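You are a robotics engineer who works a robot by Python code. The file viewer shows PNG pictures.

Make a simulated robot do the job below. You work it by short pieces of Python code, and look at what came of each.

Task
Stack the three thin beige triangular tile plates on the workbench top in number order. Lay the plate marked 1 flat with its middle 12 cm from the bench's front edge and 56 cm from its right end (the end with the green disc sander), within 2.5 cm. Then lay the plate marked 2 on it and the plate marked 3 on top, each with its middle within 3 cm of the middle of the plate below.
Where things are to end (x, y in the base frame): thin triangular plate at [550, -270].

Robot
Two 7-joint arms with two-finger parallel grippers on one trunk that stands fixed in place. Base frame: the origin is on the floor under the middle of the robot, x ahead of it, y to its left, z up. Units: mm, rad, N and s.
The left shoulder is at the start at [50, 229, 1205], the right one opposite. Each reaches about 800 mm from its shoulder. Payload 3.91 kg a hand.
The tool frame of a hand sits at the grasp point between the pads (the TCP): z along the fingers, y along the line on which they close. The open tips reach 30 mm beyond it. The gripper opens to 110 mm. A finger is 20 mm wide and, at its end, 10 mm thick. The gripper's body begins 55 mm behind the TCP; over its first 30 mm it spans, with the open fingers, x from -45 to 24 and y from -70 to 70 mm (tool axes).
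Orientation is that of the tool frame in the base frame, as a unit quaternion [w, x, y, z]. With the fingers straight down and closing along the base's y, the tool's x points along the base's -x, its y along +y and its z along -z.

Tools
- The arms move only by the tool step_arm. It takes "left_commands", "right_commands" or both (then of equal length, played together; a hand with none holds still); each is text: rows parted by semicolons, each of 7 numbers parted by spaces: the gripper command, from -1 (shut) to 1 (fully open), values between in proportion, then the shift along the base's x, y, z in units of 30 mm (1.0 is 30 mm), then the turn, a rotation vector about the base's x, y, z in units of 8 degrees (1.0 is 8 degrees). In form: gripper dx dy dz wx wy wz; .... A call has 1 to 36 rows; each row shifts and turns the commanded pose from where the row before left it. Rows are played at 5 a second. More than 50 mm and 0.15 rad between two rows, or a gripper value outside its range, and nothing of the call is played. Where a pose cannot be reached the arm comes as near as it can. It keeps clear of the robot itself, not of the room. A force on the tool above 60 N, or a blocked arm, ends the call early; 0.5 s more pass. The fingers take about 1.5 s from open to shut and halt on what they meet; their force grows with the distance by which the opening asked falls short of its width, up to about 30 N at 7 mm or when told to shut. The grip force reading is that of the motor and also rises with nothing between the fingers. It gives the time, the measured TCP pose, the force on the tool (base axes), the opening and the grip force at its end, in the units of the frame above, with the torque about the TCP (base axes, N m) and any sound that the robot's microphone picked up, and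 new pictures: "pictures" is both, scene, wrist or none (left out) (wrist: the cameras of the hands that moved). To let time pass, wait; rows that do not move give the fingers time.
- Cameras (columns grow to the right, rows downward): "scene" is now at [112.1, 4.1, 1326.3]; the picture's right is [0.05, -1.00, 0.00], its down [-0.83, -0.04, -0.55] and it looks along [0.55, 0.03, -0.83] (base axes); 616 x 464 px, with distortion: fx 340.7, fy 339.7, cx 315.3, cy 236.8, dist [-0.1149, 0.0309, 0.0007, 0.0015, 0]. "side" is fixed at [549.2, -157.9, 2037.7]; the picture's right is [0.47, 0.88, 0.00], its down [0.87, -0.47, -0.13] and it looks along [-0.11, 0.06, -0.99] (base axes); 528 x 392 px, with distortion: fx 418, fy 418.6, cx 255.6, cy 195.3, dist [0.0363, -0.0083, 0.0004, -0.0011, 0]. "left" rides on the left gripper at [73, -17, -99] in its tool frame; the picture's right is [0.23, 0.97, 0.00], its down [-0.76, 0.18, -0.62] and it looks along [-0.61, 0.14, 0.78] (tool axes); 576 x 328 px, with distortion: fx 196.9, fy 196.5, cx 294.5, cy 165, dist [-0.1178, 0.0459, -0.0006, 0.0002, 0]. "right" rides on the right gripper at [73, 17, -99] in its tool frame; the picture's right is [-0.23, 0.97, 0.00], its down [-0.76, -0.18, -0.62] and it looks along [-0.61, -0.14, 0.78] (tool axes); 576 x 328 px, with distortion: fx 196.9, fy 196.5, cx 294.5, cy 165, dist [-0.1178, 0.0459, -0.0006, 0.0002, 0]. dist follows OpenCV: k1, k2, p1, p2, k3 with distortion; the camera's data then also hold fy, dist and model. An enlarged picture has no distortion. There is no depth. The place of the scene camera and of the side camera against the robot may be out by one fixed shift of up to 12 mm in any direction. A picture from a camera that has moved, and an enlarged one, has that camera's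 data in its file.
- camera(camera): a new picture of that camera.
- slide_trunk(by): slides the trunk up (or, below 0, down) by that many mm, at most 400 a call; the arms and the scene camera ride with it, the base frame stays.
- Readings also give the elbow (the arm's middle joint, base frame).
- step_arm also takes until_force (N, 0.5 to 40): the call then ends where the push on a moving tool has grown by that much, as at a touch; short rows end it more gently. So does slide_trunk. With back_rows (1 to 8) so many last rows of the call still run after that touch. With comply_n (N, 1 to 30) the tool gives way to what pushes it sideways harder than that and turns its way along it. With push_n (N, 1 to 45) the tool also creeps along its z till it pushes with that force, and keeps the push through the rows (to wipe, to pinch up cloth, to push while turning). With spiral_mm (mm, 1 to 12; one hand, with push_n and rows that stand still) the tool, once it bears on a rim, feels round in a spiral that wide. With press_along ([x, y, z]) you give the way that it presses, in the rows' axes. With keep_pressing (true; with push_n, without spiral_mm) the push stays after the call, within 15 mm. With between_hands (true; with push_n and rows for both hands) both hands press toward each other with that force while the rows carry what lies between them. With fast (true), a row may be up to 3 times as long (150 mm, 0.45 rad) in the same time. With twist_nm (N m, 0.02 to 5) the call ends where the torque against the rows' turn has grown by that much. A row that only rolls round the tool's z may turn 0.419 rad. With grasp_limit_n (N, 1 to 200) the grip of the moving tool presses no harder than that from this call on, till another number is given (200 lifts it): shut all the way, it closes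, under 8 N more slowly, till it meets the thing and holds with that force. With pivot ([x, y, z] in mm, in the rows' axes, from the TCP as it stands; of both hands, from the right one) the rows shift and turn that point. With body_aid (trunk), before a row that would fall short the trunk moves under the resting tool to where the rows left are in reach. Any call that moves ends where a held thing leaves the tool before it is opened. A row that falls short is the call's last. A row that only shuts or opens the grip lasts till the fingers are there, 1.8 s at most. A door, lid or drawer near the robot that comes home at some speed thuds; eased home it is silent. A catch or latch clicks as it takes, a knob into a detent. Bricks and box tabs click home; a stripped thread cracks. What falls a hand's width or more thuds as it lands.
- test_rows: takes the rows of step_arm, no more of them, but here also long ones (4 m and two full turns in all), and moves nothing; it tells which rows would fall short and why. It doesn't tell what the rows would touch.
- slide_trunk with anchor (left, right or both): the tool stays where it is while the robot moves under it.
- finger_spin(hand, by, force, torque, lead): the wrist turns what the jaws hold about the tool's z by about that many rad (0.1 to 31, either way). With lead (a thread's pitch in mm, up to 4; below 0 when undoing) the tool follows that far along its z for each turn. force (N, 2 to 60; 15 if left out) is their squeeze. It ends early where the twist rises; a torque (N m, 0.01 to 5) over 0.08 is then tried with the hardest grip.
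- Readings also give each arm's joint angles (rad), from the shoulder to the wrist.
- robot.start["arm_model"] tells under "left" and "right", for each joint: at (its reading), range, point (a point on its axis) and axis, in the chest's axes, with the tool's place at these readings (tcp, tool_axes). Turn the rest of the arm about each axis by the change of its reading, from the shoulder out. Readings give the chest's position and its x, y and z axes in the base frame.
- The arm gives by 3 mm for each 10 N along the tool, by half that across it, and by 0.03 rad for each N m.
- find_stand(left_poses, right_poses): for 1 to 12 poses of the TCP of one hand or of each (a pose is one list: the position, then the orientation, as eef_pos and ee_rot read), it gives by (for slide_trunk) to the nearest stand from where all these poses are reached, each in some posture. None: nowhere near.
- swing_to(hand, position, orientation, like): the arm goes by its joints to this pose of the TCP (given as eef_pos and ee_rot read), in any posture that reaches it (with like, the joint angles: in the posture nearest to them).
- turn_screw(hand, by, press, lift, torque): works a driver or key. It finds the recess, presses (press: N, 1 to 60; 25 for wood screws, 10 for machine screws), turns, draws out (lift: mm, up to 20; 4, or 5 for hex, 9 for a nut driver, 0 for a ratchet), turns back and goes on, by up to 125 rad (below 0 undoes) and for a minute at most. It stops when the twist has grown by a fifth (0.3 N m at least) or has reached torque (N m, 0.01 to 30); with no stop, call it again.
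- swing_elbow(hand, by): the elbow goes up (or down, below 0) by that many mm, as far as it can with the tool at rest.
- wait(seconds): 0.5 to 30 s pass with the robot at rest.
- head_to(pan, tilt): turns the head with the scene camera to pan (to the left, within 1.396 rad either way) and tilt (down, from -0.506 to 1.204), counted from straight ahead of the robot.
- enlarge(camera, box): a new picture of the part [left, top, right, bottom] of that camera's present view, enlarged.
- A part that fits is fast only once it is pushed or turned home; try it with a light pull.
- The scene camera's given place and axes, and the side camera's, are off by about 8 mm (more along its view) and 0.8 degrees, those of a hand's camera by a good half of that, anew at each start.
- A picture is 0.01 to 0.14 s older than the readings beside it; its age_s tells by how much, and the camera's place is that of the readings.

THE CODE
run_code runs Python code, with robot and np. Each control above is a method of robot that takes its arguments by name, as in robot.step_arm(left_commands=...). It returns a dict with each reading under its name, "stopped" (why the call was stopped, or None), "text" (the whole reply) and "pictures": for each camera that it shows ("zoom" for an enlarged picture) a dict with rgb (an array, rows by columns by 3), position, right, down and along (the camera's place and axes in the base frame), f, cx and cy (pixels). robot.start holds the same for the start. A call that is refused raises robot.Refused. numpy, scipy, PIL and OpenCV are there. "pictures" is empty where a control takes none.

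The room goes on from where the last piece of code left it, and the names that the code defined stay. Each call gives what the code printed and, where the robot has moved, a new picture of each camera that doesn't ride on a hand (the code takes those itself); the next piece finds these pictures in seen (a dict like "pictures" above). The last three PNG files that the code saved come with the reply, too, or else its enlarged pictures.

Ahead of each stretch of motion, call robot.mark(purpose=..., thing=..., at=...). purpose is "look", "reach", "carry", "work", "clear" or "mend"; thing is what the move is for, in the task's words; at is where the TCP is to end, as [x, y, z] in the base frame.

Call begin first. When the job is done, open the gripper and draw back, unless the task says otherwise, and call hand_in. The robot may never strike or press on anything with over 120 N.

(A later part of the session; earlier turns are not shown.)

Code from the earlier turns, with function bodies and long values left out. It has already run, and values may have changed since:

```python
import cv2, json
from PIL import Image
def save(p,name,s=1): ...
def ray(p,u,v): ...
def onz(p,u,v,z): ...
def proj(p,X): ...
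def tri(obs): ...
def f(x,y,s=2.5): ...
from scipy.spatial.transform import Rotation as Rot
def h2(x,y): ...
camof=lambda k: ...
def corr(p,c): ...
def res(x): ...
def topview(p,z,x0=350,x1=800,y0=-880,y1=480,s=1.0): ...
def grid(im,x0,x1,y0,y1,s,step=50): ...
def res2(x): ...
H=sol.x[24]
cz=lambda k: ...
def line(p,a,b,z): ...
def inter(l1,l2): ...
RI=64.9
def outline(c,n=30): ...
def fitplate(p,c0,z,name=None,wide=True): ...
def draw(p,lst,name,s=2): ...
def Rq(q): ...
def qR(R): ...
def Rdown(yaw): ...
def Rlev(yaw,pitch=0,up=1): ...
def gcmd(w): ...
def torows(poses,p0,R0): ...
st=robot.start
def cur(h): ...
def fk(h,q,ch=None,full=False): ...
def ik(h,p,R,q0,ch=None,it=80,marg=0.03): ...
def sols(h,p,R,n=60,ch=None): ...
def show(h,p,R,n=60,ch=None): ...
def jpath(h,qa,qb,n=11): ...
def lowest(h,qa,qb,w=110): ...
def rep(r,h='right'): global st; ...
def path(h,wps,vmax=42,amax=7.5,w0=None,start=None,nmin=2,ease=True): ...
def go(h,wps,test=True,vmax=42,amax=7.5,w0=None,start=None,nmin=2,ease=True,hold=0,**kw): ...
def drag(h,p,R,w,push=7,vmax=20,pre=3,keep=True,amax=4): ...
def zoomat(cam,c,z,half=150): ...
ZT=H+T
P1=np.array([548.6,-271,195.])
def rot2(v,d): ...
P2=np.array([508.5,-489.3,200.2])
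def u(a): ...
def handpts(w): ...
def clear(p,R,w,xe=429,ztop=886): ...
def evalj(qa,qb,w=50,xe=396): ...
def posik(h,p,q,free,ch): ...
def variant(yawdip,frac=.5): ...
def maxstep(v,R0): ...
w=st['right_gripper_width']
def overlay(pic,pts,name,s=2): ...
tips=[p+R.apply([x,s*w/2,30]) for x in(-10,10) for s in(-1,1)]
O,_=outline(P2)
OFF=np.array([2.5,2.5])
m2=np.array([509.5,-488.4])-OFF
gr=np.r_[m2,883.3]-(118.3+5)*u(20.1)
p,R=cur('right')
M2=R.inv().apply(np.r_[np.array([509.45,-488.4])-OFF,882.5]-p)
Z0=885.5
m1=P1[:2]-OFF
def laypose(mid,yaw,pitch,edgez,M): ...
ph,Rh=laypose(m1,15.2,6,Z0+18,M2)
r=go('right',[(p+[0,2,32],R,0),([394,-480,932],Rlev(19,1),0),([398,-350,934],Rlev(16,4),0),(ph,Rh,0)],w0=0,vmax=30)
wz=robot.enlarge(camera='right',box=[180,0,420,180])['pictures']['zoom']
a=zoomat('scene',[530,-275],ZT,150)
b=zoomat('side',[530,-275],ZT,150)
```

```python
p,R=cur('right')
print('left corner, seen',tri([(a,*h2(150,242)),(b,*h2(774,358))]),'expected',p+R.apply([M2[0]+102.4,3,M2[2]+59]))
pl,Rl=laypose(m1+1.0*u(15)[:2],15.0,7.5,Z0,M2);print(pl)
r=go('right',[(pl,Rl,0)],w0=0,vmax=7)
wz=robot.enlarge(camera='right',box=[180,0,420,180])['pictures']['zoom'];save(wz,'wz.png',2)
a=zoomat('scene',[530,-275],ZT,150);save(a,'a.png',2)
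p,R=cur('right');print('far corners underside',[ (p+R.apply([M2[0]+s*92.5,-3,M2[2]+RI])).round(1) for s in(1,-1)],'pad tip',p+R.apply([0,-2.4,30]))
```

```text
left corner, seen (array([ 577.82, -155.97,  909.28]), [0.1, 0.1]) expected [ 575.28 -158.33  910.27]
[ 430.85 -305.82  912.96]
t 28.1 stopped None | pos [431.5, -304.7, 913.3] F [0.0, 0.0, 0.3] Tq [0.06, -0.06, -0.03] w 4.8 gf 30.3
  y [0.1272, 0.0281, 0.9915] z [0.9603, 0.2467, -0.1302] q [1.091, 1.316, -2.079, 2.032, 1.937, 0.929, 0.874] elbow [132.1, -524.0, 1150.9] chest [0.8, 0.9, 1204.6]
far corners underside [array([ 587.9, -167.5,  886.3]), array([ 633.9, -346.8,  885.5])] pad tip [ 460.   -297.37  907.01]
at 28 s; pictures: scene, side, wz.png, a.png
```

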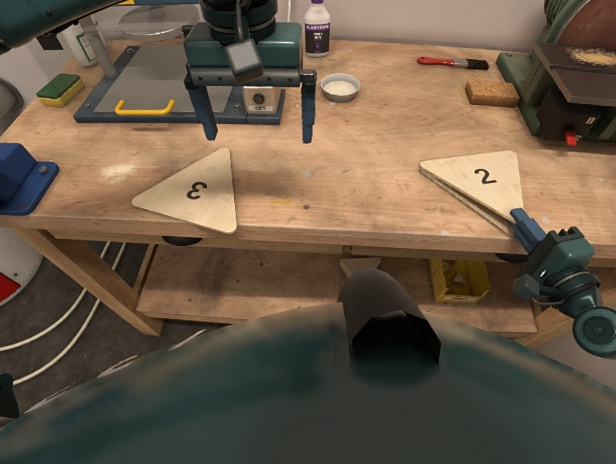

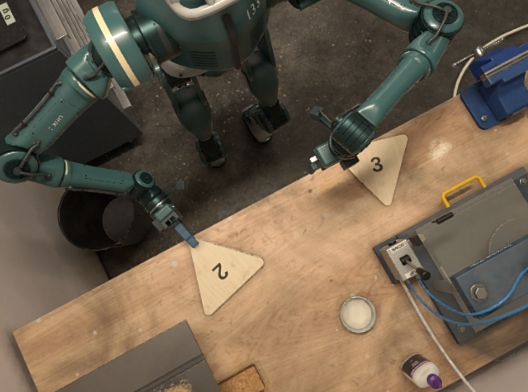

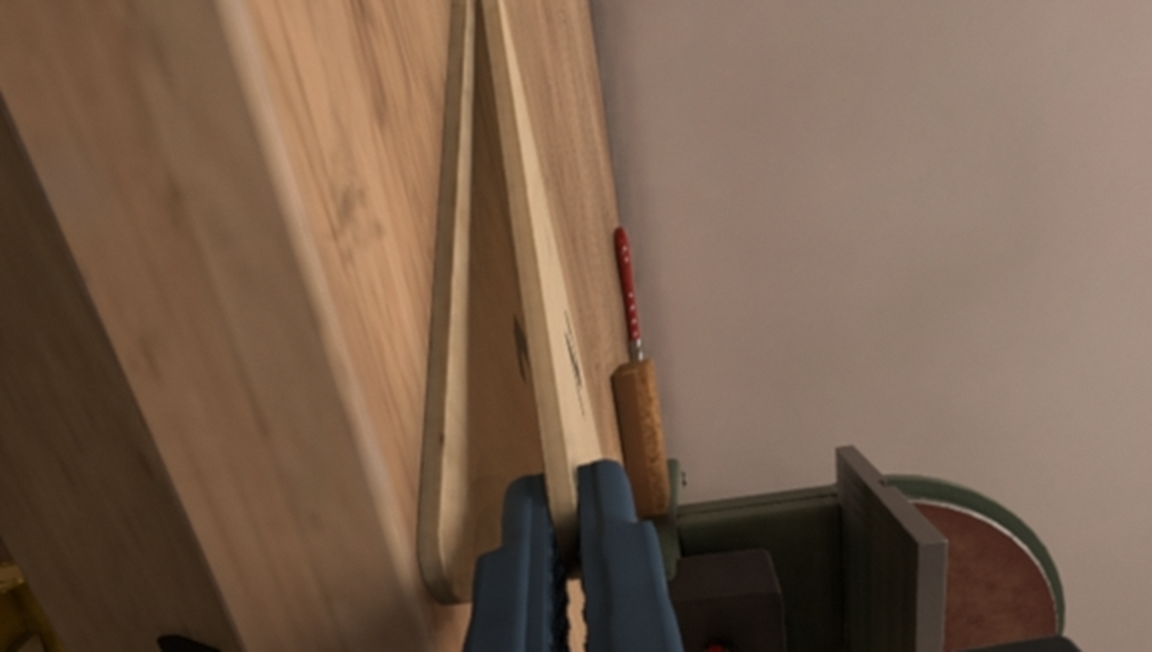

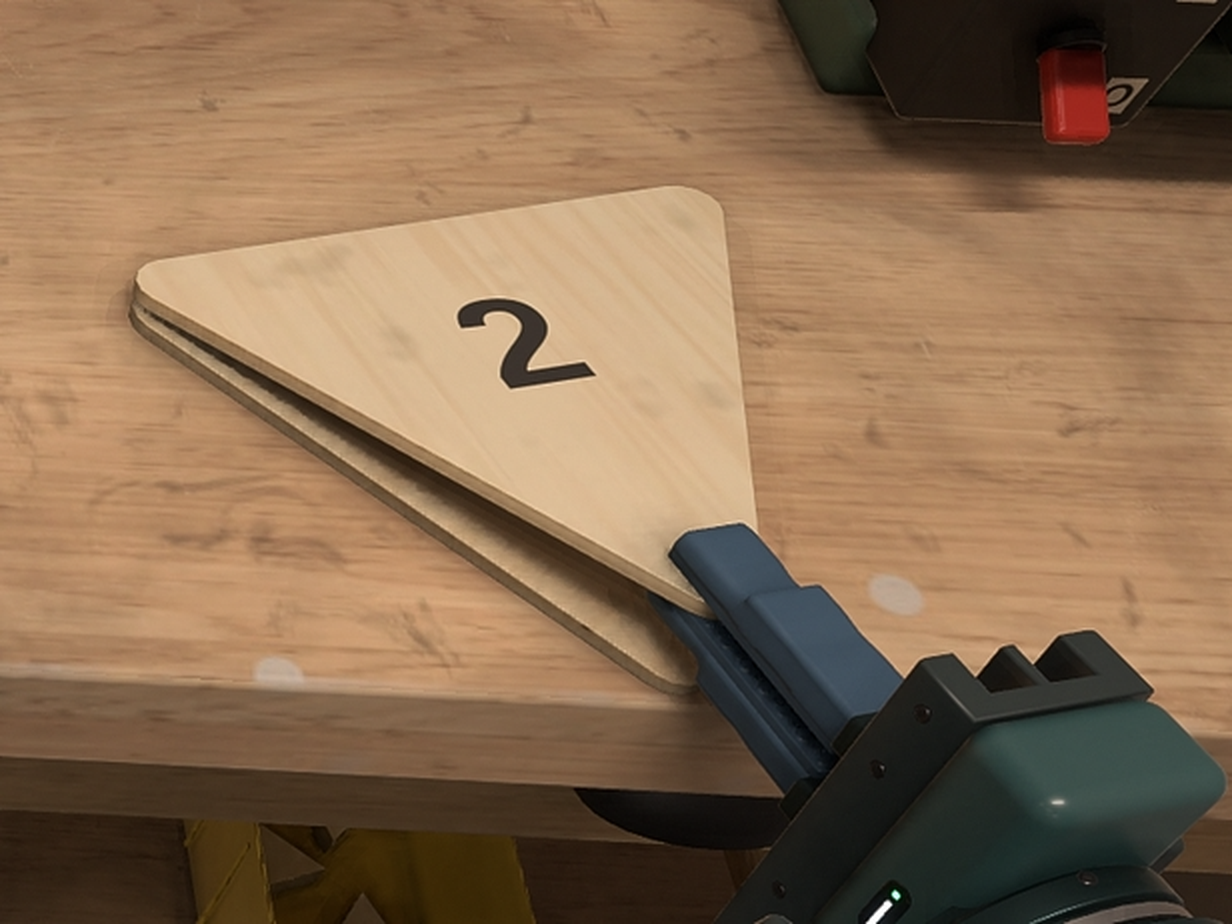

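```python
def release(z0,yaw,back=55):
    p,R=cur('right');z=R.apply([0,0,1]);yaw=np.degrees(np.arctan2(z[1],z[0]));pit=np.degrees(np.arcsin(-z[2]))
    poses=[(p,R,16)]
    Q0=p+R.apply([0,-8,30]);Q1=np.r_[Q0[:2],z0+13]
    for s in (.15,.45,.8,1):
        w=16+4*s;Rr=Rlev(yaw,pit+(25-pit)*s);Q=Q0+(Q1-Q0)*s
        poses.append((Q-Rr.apply([0,-w/2,30]),Rr,w))
    pe=poses[-1][0]
    for d in (14,36,back): poses.append((pe-d*u(yaw),Rr,20))
    rows=torows(poses,p,R)
    t=robot.test_rows(right_commands=rows)['text'];print(t,Q0,Q1)
    assert 'every row' in t
    robot.mark(purpose='clear',thing=THING,at=[float(x) for x in poses[-1][0]])
    r=robot.step_arm(right_commands=rows);rep(r);print(r['text'][-200:]);return r
THING='plate marked 2'
r=release(Z0,15)
wz=robot.enlarge(camera='right',box=[180,0,420,180])['pictures']['zoom'];save(wz,'wz.png',2)
a=zoomat('scene',[530,-275],ZT,150);b=zoomat('side',[530,-275],ZT,150)
print(fitplate(a,P1,ZT+6,'a.png'),fitplate(b,P1,ZT+6,'b.png'))
```

```text
every row is in reach [ 459.29 -297.52  901.46] [ 459.29 -297.52  898.5 ]
t 30.4 stopped None | pos [384.3, -316.5, 919.2] F [0.0, -0.5, -0.1] Tq [-0.01, -0.03, 0.01] w 19.4 gf 0.0
  y [0.411, 0.1086, 0.9052] z [0.875, 0.2318, -0.4251] q [1.183, 1.56, -2.072, 2.264, 2.332, 0.607, 0.497] elbow [69.2, -539.9, 1187.3] chest [1.0, 0.9, 1204.5]
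f: [2.443, -3.491]
trunk travel left (down, up): [-425.0, 78.0]
chest position: [1.0, 0.9, 1204.5]
chest axes: [[1.0, 0.0, -0.0001], [0.0, 1.0, 0.0], [0.0001, 0.0, 1.0]]
head pan, tilt: [0.049, 0.986]
[ 554.3  -271.18  194.92] [ 554.32 -272.21  194.8 ]
at 30 s; pictures: scene, side, wz.png, a.png, b.png
```

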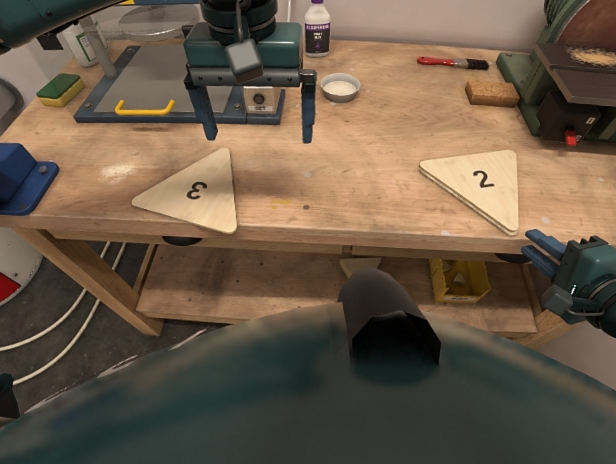

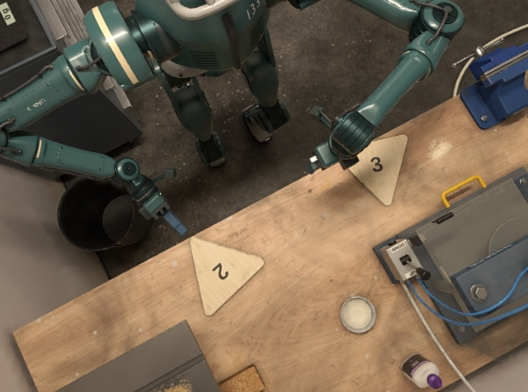

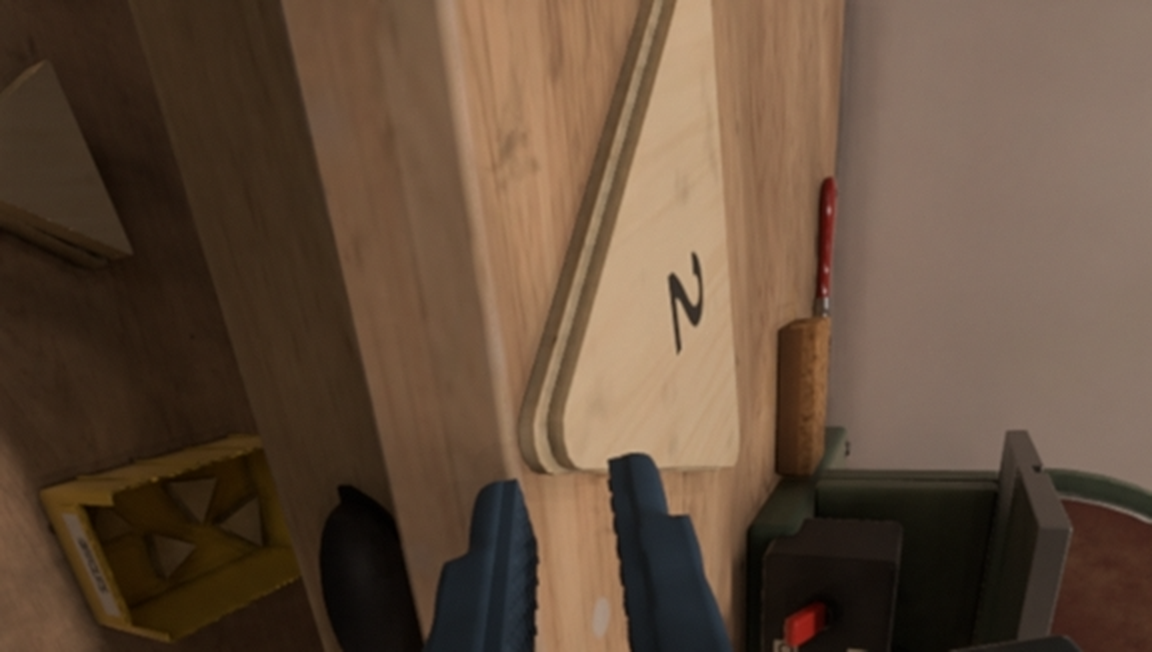

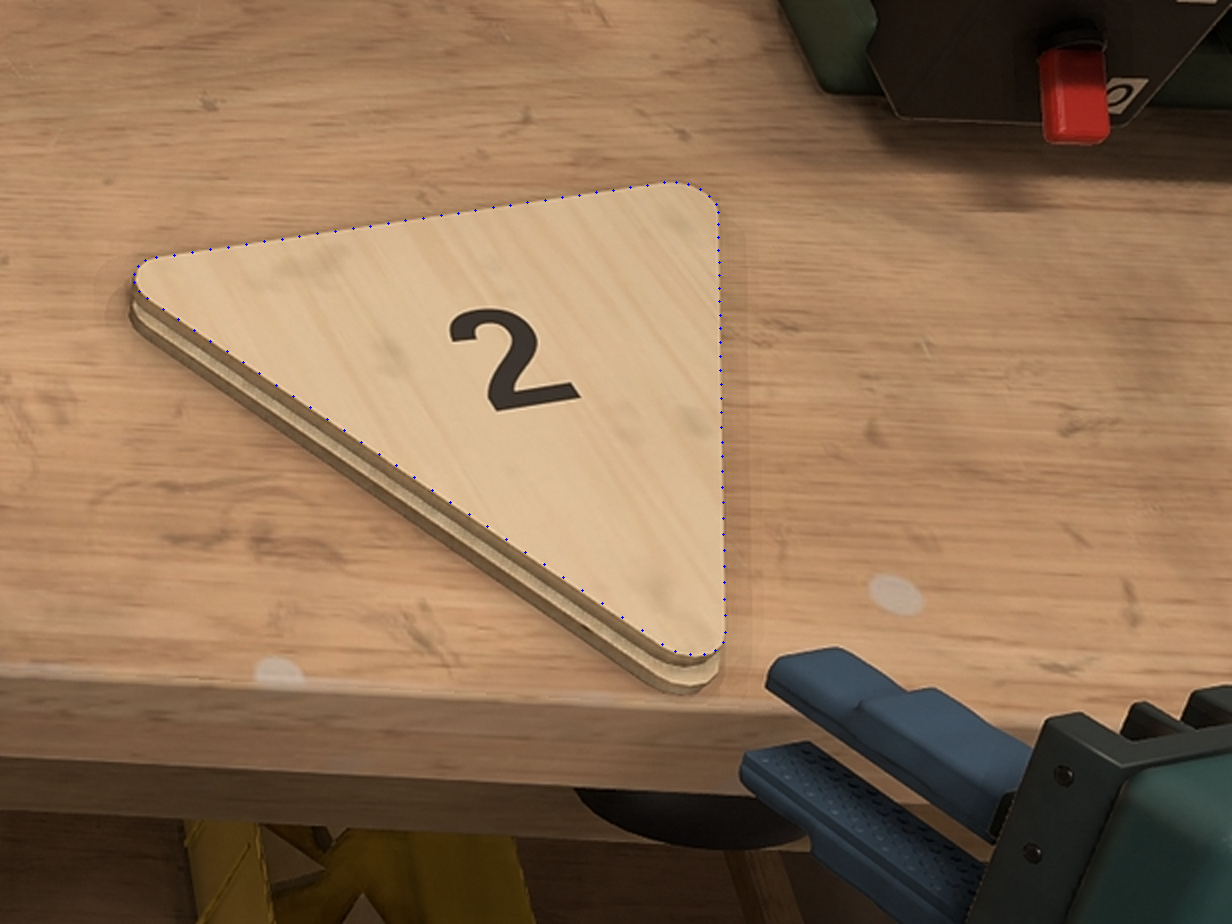

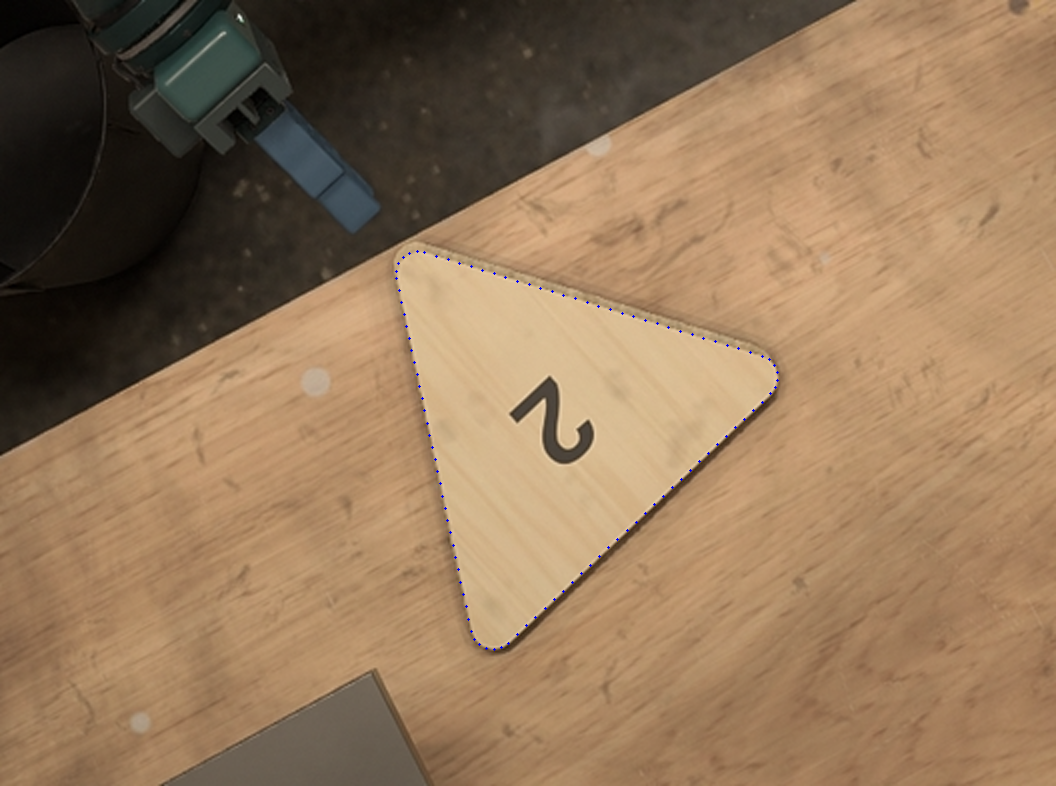

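```python
P2f=np.array([554.3,-271.7,194.9])
m3=np.array([498.3,249.0])-OFF
for y3,psi in ((130,25),(160,28),(190,30),(220,35)):
    x3=428.5-6.5-10*np.sin(np.radians(psi))+(118.3-25)*np.cos(np.radians(psi))
    g=np.array([x3,y3,883])-123.3*u(psi);pr=g-50*u(psi)
    seq=[([355,-200,905],Rlev(psi-5,10),30),(pr,Rlev(psi),40),(g,Rlev(psi),20),(g+[0,0,45],Rlev(psi),0),([430,-305,932],Rlev(15,7),0),([430,-305,919],Rlev(15,7),0),([437,-303,925],Rlev(15,25),20),([370,-320,925],Rlev(15,25),20)]
    print(y3,psi,round(x3,1),g,robot.test_rows(right_commands=torows(seq,*cur('right')))['text'][:200])
    d=psi-45.4
    print('   L',robot.test_rows(left_commands=torows([([*m3,926],Rdown(-d/2),90),([*m3,916],Rdown(-d/2),90),([x3,y3,916],Rdown(d/2),90),([450,260,1050],Rdown(0),110)],*cur('left')))['text'][:200])
```

```text
130 25 502.3 [390.58  77.89 883.  ] every row is in reach
   L every row is in reach
160 28 499.7 [390.82 102.11 883.  ] every row is in reach
   L every row is in reach
190 30 497.8 [391.02 128.35 883.  ] every row is in reach
   L every row is in reach
220 35 492.7 [391.69 149.28 883.  ] every row is in reach
   L every row is in reach
at 30 s; pictures: scene, side
```

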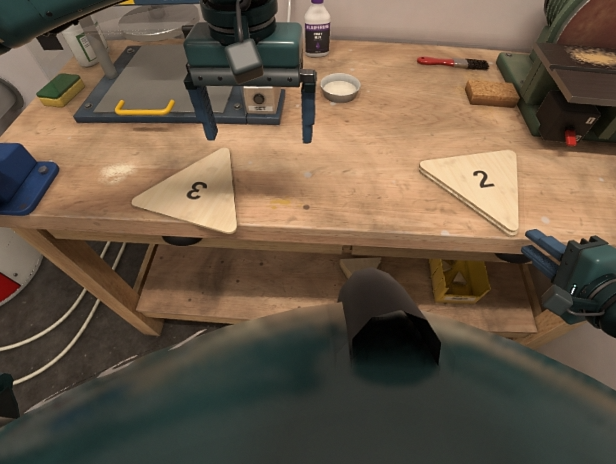

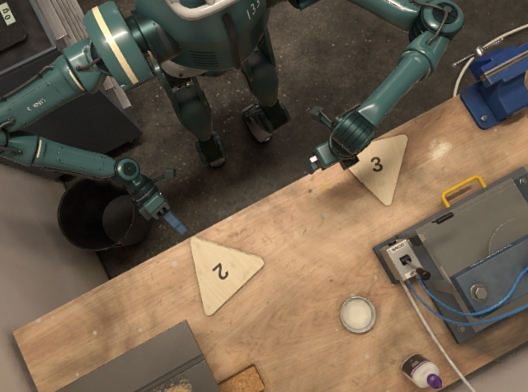

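```python
robot.mark(purpose='reach',thing='plate marked 3',at=[float(m3[0]),float(m3[1]),916])
r=go('left',[([m3[0]-3,m3[1]-12,965],Rdown(8),92),([*m3,926],Rdown(9),90)])
r=go('left',[([*m3,906],Rdown(9),90)],vmax=3,ease=False,w0=90,until_force=3)
p,R=cur('left')
assert r['stopped'] and 912<p[2]<921
tg3=np.array([500,140.]);e=tg3+rot2(p[:2]-m3,-18.4)
robot.mark(purpose='work',thing='plate marked 3',at=[float(e[0]),float(e[1]),916])
r=drag('left',[*e,p[2]],Rot.from_euler('z',-18.4,degrees=True)*R,90,vmax=18,pre=2)
a=zoomat('scene',[490,140],ZT,150);b=zoomat('side',[490,140],ZT,150)
print(fitplate(a,[502,142,207],ZT,'a.png'),fitplate(b,[502,142,207],ZT,'b.png'))
```

```text
t 32.3 stopped None | pos [495.5, 246.0, 925.1] F [0.2, 0.5, -0.8] Tq [0.01, 0.0, 0.01] w 90.4 gf 0.0
  y [-0.1555, 0.9878, -0.0005] z [0.006, 0.0005, -1.0] q [1.353, 0.822, -1.541, 1.602, -1.73, 1.443, -2.199] elbow [269.1, 442.1, 1155.7] chest [1.0, 0.9, 1204.6]
t 34.0 stopped stopped in row 6 (left hand): the force on the tool changed by as much as was asked; the commanded pose now lies on the row's line, as far along as the tool got | pos [494.4, 246.0, 915.1] F [-0.2, 0.3, 1.3] Tq [-0.01, -0.02, -0.03] w 90.4 gf 0.1
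  y [-0.1555, 0.9878, 0.0003] z [-0.004, -0.0003, -1.0] q [1.335, 0.813, -1.546, 1.585, -1.735, 1.429, -2.206] elbow [273.3, 440.2, 1151.7] chest [0.8, 0.8, 1204.5]
t 36.5 stopped None | pos [499.1, 141.2, 915.8] F [0.2, 2.6, 6.6] Tq [0.02, 0.08, 0.07] w 90.2 gf 0.0
  y [0.1614, 0.9869, 0.0] z [0.0, 0.0, -1.0] q [1.347, 0.557, -1.562, 1.522, -1.756, 1.452, -2.33] elbow [315.8, 371.9, 1147.4] chest [-2.0, 0.2, 1204.0]
[503.1  143.27 207.23] [502.89 143.79 207.44]
at 36 s; pictures: scene, side, a.png, b.png
```

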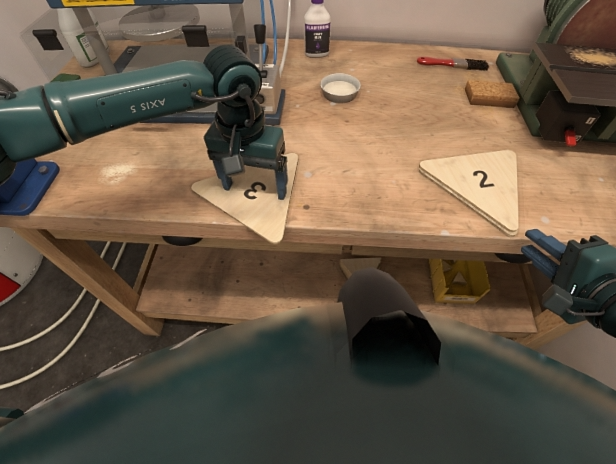

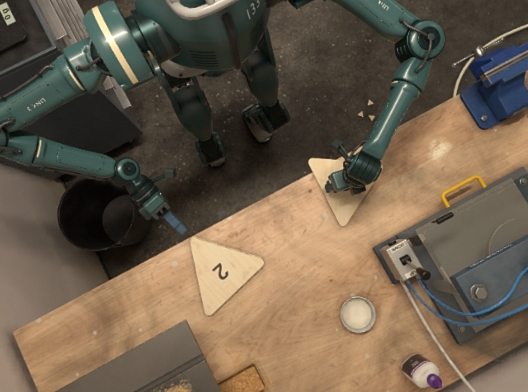

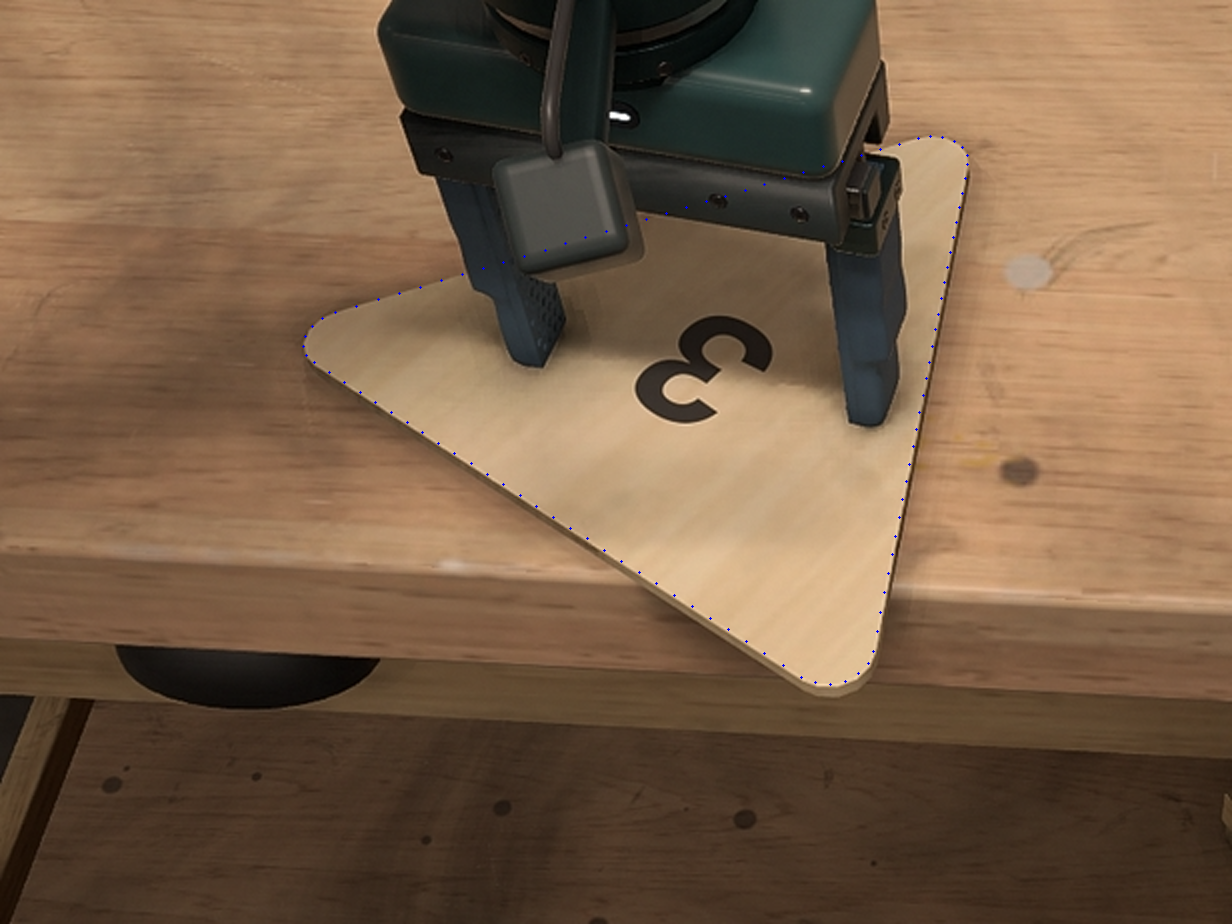

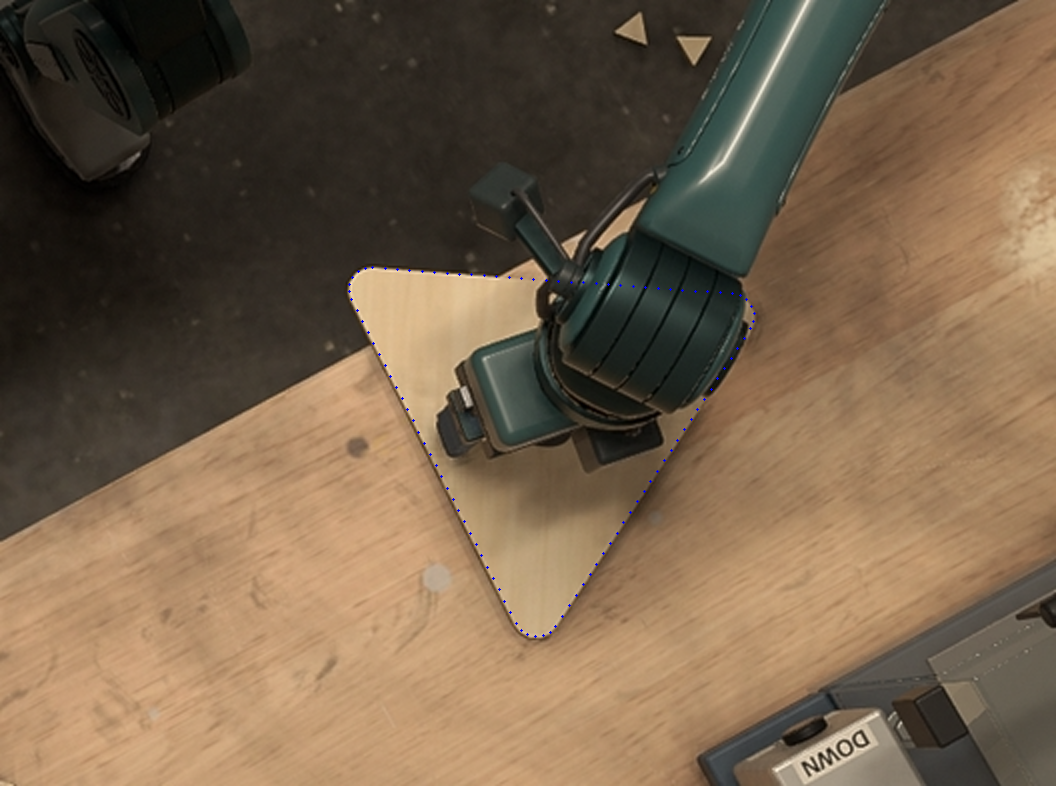

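```python
p,R=cur('left')
robot.mark(purpose='clear',thing='plate marked 3',at=[455,235,1045])
r=go('left',[(p+[-1,2,35],R,90),([455,235,1045],Rdown(0),110)],w0=90)
b=zoomat('side',[490,140],ZT,150);P3=fitplate(b,[503,143.5,207.3],ZT);print(P3)
psi=P3[2]-180;m3=P3[:2]-OFF
g3=np.r_[m3,883.0]-123.3*u(psi);pr=g3-44*u(psi);print(g3,pr)
robot.mark(purpose='reach',thing='plate marked 3',at=[float(x) for x in g3])
wp=[([366,-220,910],Rlev(19,16),28),([353,10,886],Rlev(psi-1,1),38),(pr,Rlev(psi),40)]
poses,p0,R0=path('right',wp,w0=20);print([round(clear(a_,b_,c_)) for a_,b_,c_ in poses])
r=go('right',wp,w0=20)
p,R=cur('right');w=st['right_gripper_width']
wz=robot.enlarge(camera='right',box=[240,80,360,170])['pictures']['zoom']
tips=[p+R.apply([x,s*w/2,30]) for x in(-10,10) for s in(-1,1)]
O,_=outline([*m3,P3[2]])
overlay(wz,[(tips,(255,0,0)),(np.c_[O,np.full(len(O),886)],(0,0,255)),(np.c_[O,np.full(len(O),880)],(0,255,0))],'wz.png')
b=zoomat('side',[400,85],ZT,70)
overlay(b,[(np.array(tips)+[*OFF,-3.2],(255,0,0)),([[431,y,H] for y in range(20,160,5)],(0,255,0))],'b.png')
```

```text
t 38.1 stopped None | pos [454.0, 236.3, 1042.7] F [0.2, 0.3, 0.5] Tq [-0.02, 0.0, 0.01] w 107.2 gf 0.1
  y [0.006, 1.0, -0.0] z [-0.004, 0.0, -1.0] q [1.529, 0.901, -1.429, 1.82, -1.567, 1.686, -2.227] elbow [260.5, 457.0, 1197.7] chest [-1.5, 0.1, 1204.0]
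[503.34 143.26 207.18]
[391.16  84.43 883.  ] [352.02  64.33 883.  ]
[25, 29, 35, 37, 39, 40, 42, 44, 45, 45, 46]
t 41.0 stopped None | pos [351.0, 63.1, 884.0] F [0.7, -1.0, 0.2] Tq [-0.02, 0.0, 0.01] w 40.0 gf 0.1
  y [0.0007, 0.0012, 1.0] z [0.889, 0.4579, -0.0012] q [0.749, 0.291, -1.967, 1.829, 2.122, 1.382, 0.269] elbow [249.9, -300.6, 978.5] chest [0.8, -0.1, 1205.3]
at 41 s; pictures: scene, side, wz.png, b.png
```

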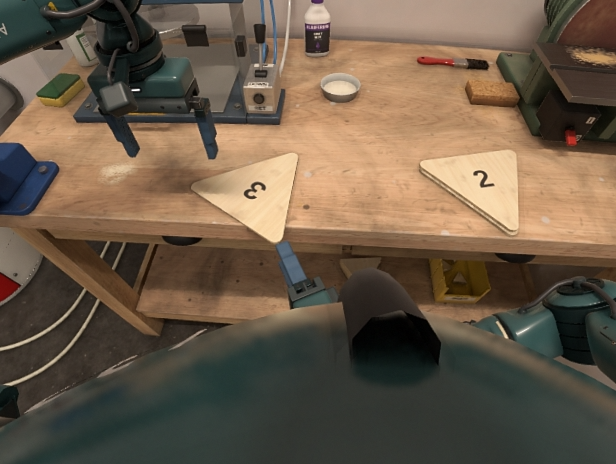

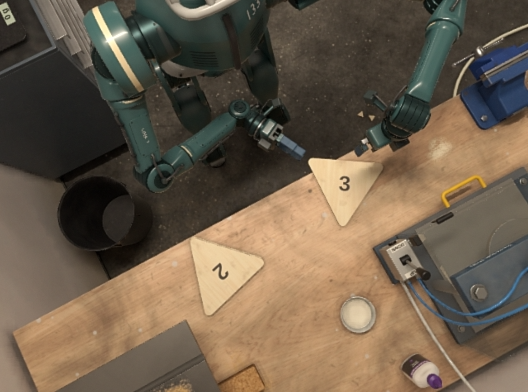

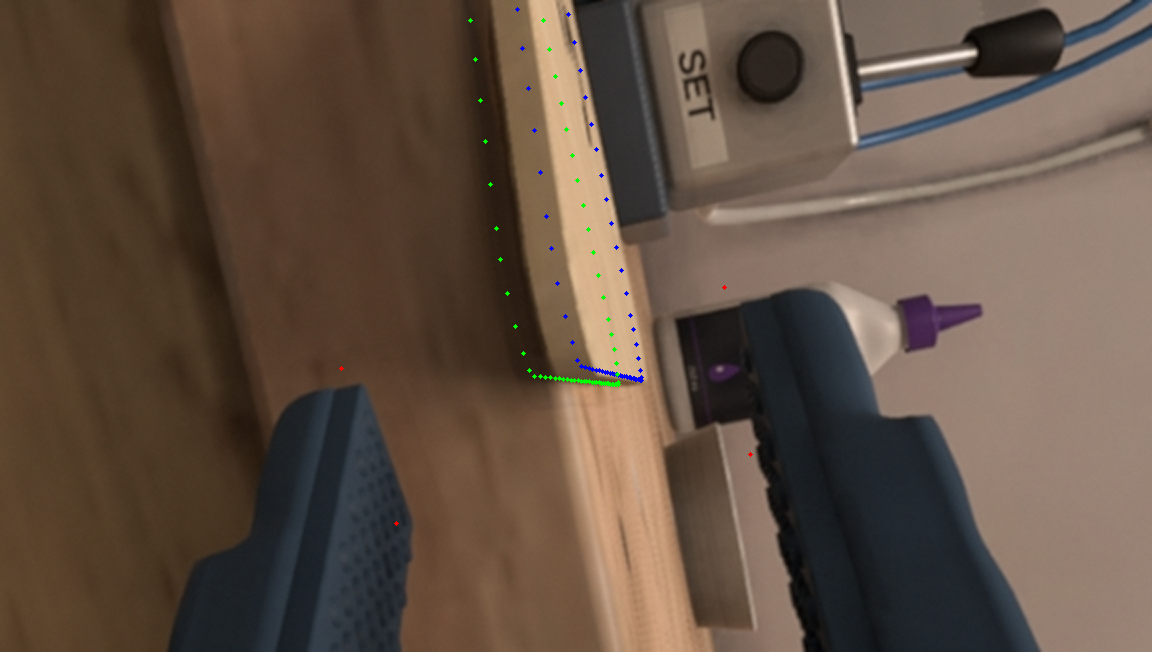

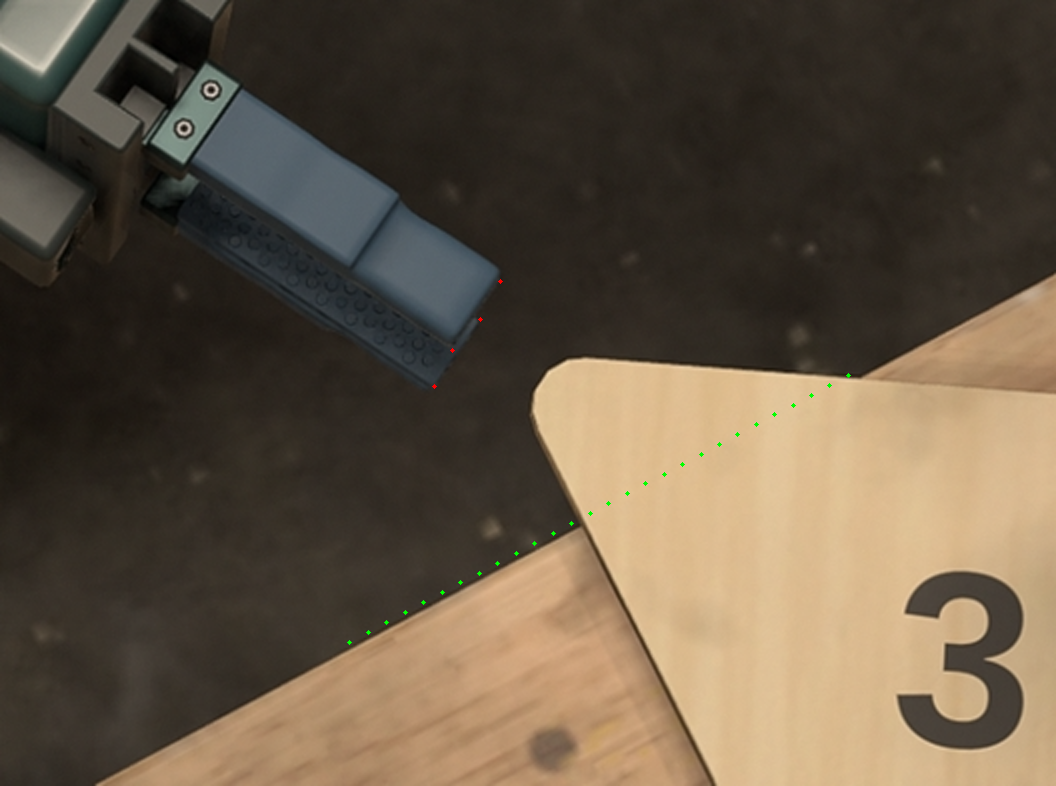

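```python
r=go('right',[(g3+0.5*u(psi),Rlev(psi),22)],vmax=14,w0=40)
assert np.linalg.norm(r['right_force'])<3 and abs(r['right_eef_pos'][2]-883)<2.5
r=robot.step_arm(right_commands='-1 0 0 0 0 0 0');rep(r)
wz=robot.enlarge(camera='right',box=[220,60,380,180])['pictures']['zoom'];save(wz,'wz.png',2)
b=zoomat('side',[470,130],ZT,150);P3=fitplate(b,P3,ZT,'b.png');print(P3)
p,R=cur('right');M3=R.inv().apply(np.r_[P3[:2]-OFF,882.5]-p);z=R.apply([0,0,1]);dy3=P3[2]-180-np.degrees(np.arctan2(z[1],z[0]));print(M3,dy3)
```

```text
t 42.7 stopped None | pos [394.1, 85.5, 882.4] F [0.3, -0.5, -0.5] Tq [-0.01, 0.0, -0.01] w 21.6 gf 0.1
  y [0.0005, -0.0019, 1.0] z [0.8896, 0.4568, 0.0005] q [0.803, 0.223, -1.925, 1.702, 2.192, 1.306, 0.321] elbow [264.6, -281.2, 985.5] chest [-0.6, 0.2, 1205.4]
t 43.5 stopped None | pos [394.0, 86.6, 882.9] F [0.0, 0.6, 2.6] Tq [-0.02, -0.04, 0.01] w 5.3 gf 29.7
  y [-0.0015, -0.0024, 1.0] z [0.8887, 0.4586, 0.0024] q [0.801, 0.223, -1.925, 1.703, 2.19, 1.307, 0.319] elbow [264.6, -281.2, 985.5] chest [-0.8, 0.2, 1205.5]
[503.27 142.94 207.4 ]
[ -1.12  -0.69 119.57] 0.10723578754318197
at 44 s; pictures: scene, side, wz.png, b.png
```

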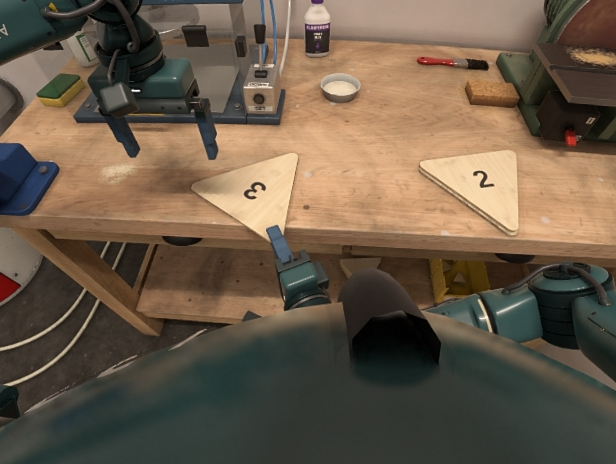

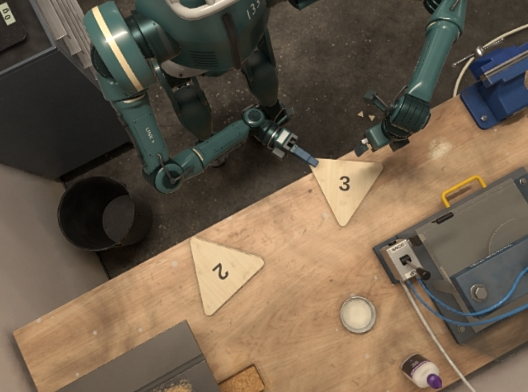

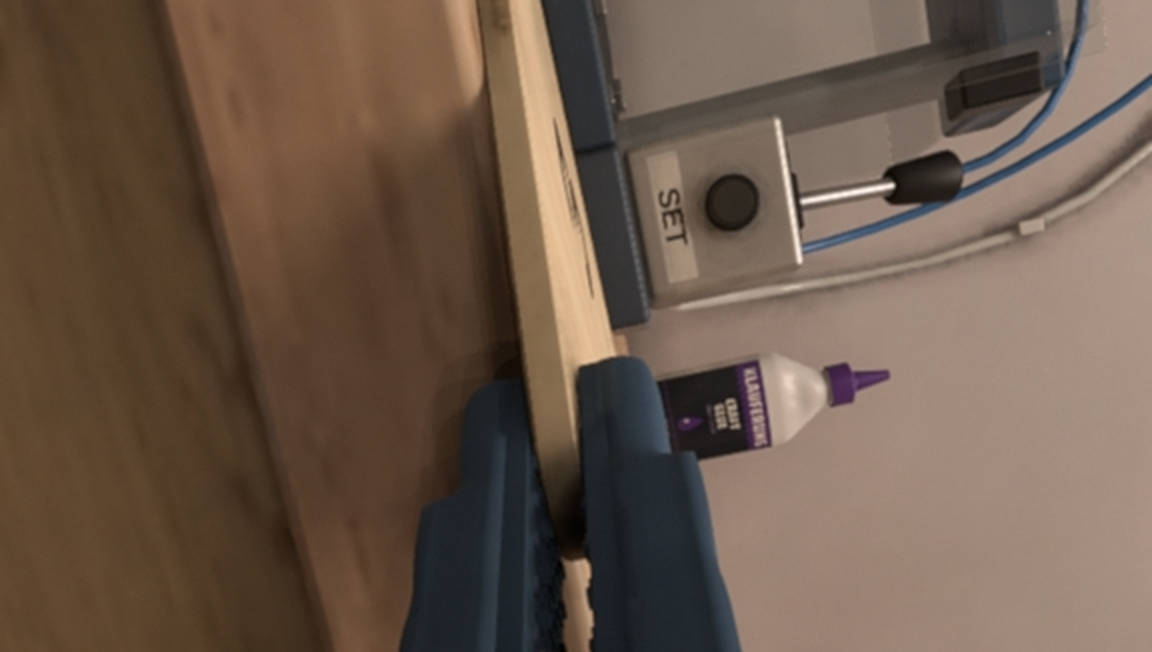

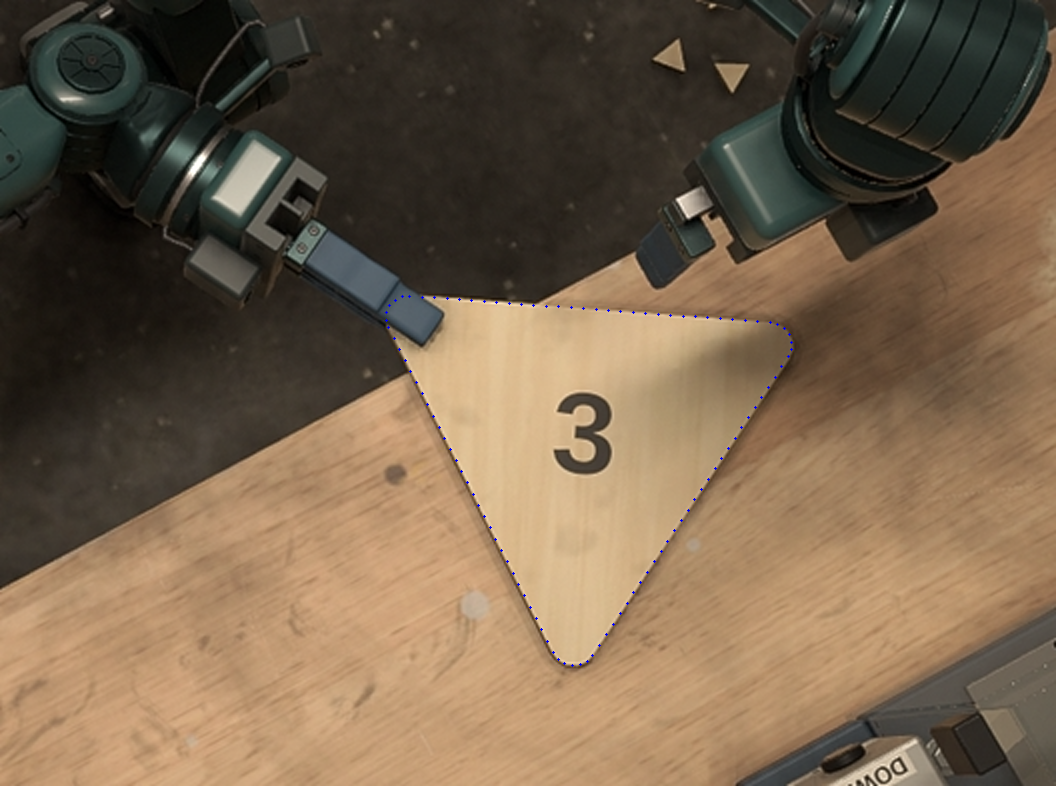

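```python
Z1=891.5
mt=np.array([551.5,-271.4])-OFF-3.5*u(15)[:2]
ph,Rh=laypose(mt,14.9,6,Z1+18,M3)
robot.mark(purpose='carry',thing='plate marked 3',at=[float(x) for x in laypose(mt,14.9,7.5,Z1,M3)[0]])
r=go('right',[(p+[0,-4,34],R,0),([402,20,940],Rlev(25,1),0),([424,-220,942],Rlev(16.5,4.5),0),(ph,Rh,0)],w0=0,vmax=32)
wz=robot.enlarge(camera='right',box=[180,0,420,180])['pictures']['zoom'];save(wz,'wz.png',2)
a=zoomat('scene',[530,-275],ZT,150);save(a,'a.png',2)
b=zoomat('side',[530,-275],ZT,150)
print(ph,fitplate(b,[546,-272,195],ZT+36,'b.png'))
```

```text
t 47.0 stopped None | pos [430.7, -304.9, 930.2] F [-1.0, 0.4, -0.4] Tq [-0.04, 0.13, -0.01] w 5.3 gf 29.5
  y [0.1072, 0.0276, 0.9939] z [0.9627, 0.2468, -0.1107] q [0.984, 1.36, -1.937, 2.07, 1.925, 0.897, 0.846] elbow [115.7, -526.1, 1155.2] chest [-0.3, -1.8, 1207.6]
[ 431.06 -304.13  931.77] [ 547.6  -273.61  194.99]
at 47 s; pictures: scene, side, wz.png, a.png, b.png
```

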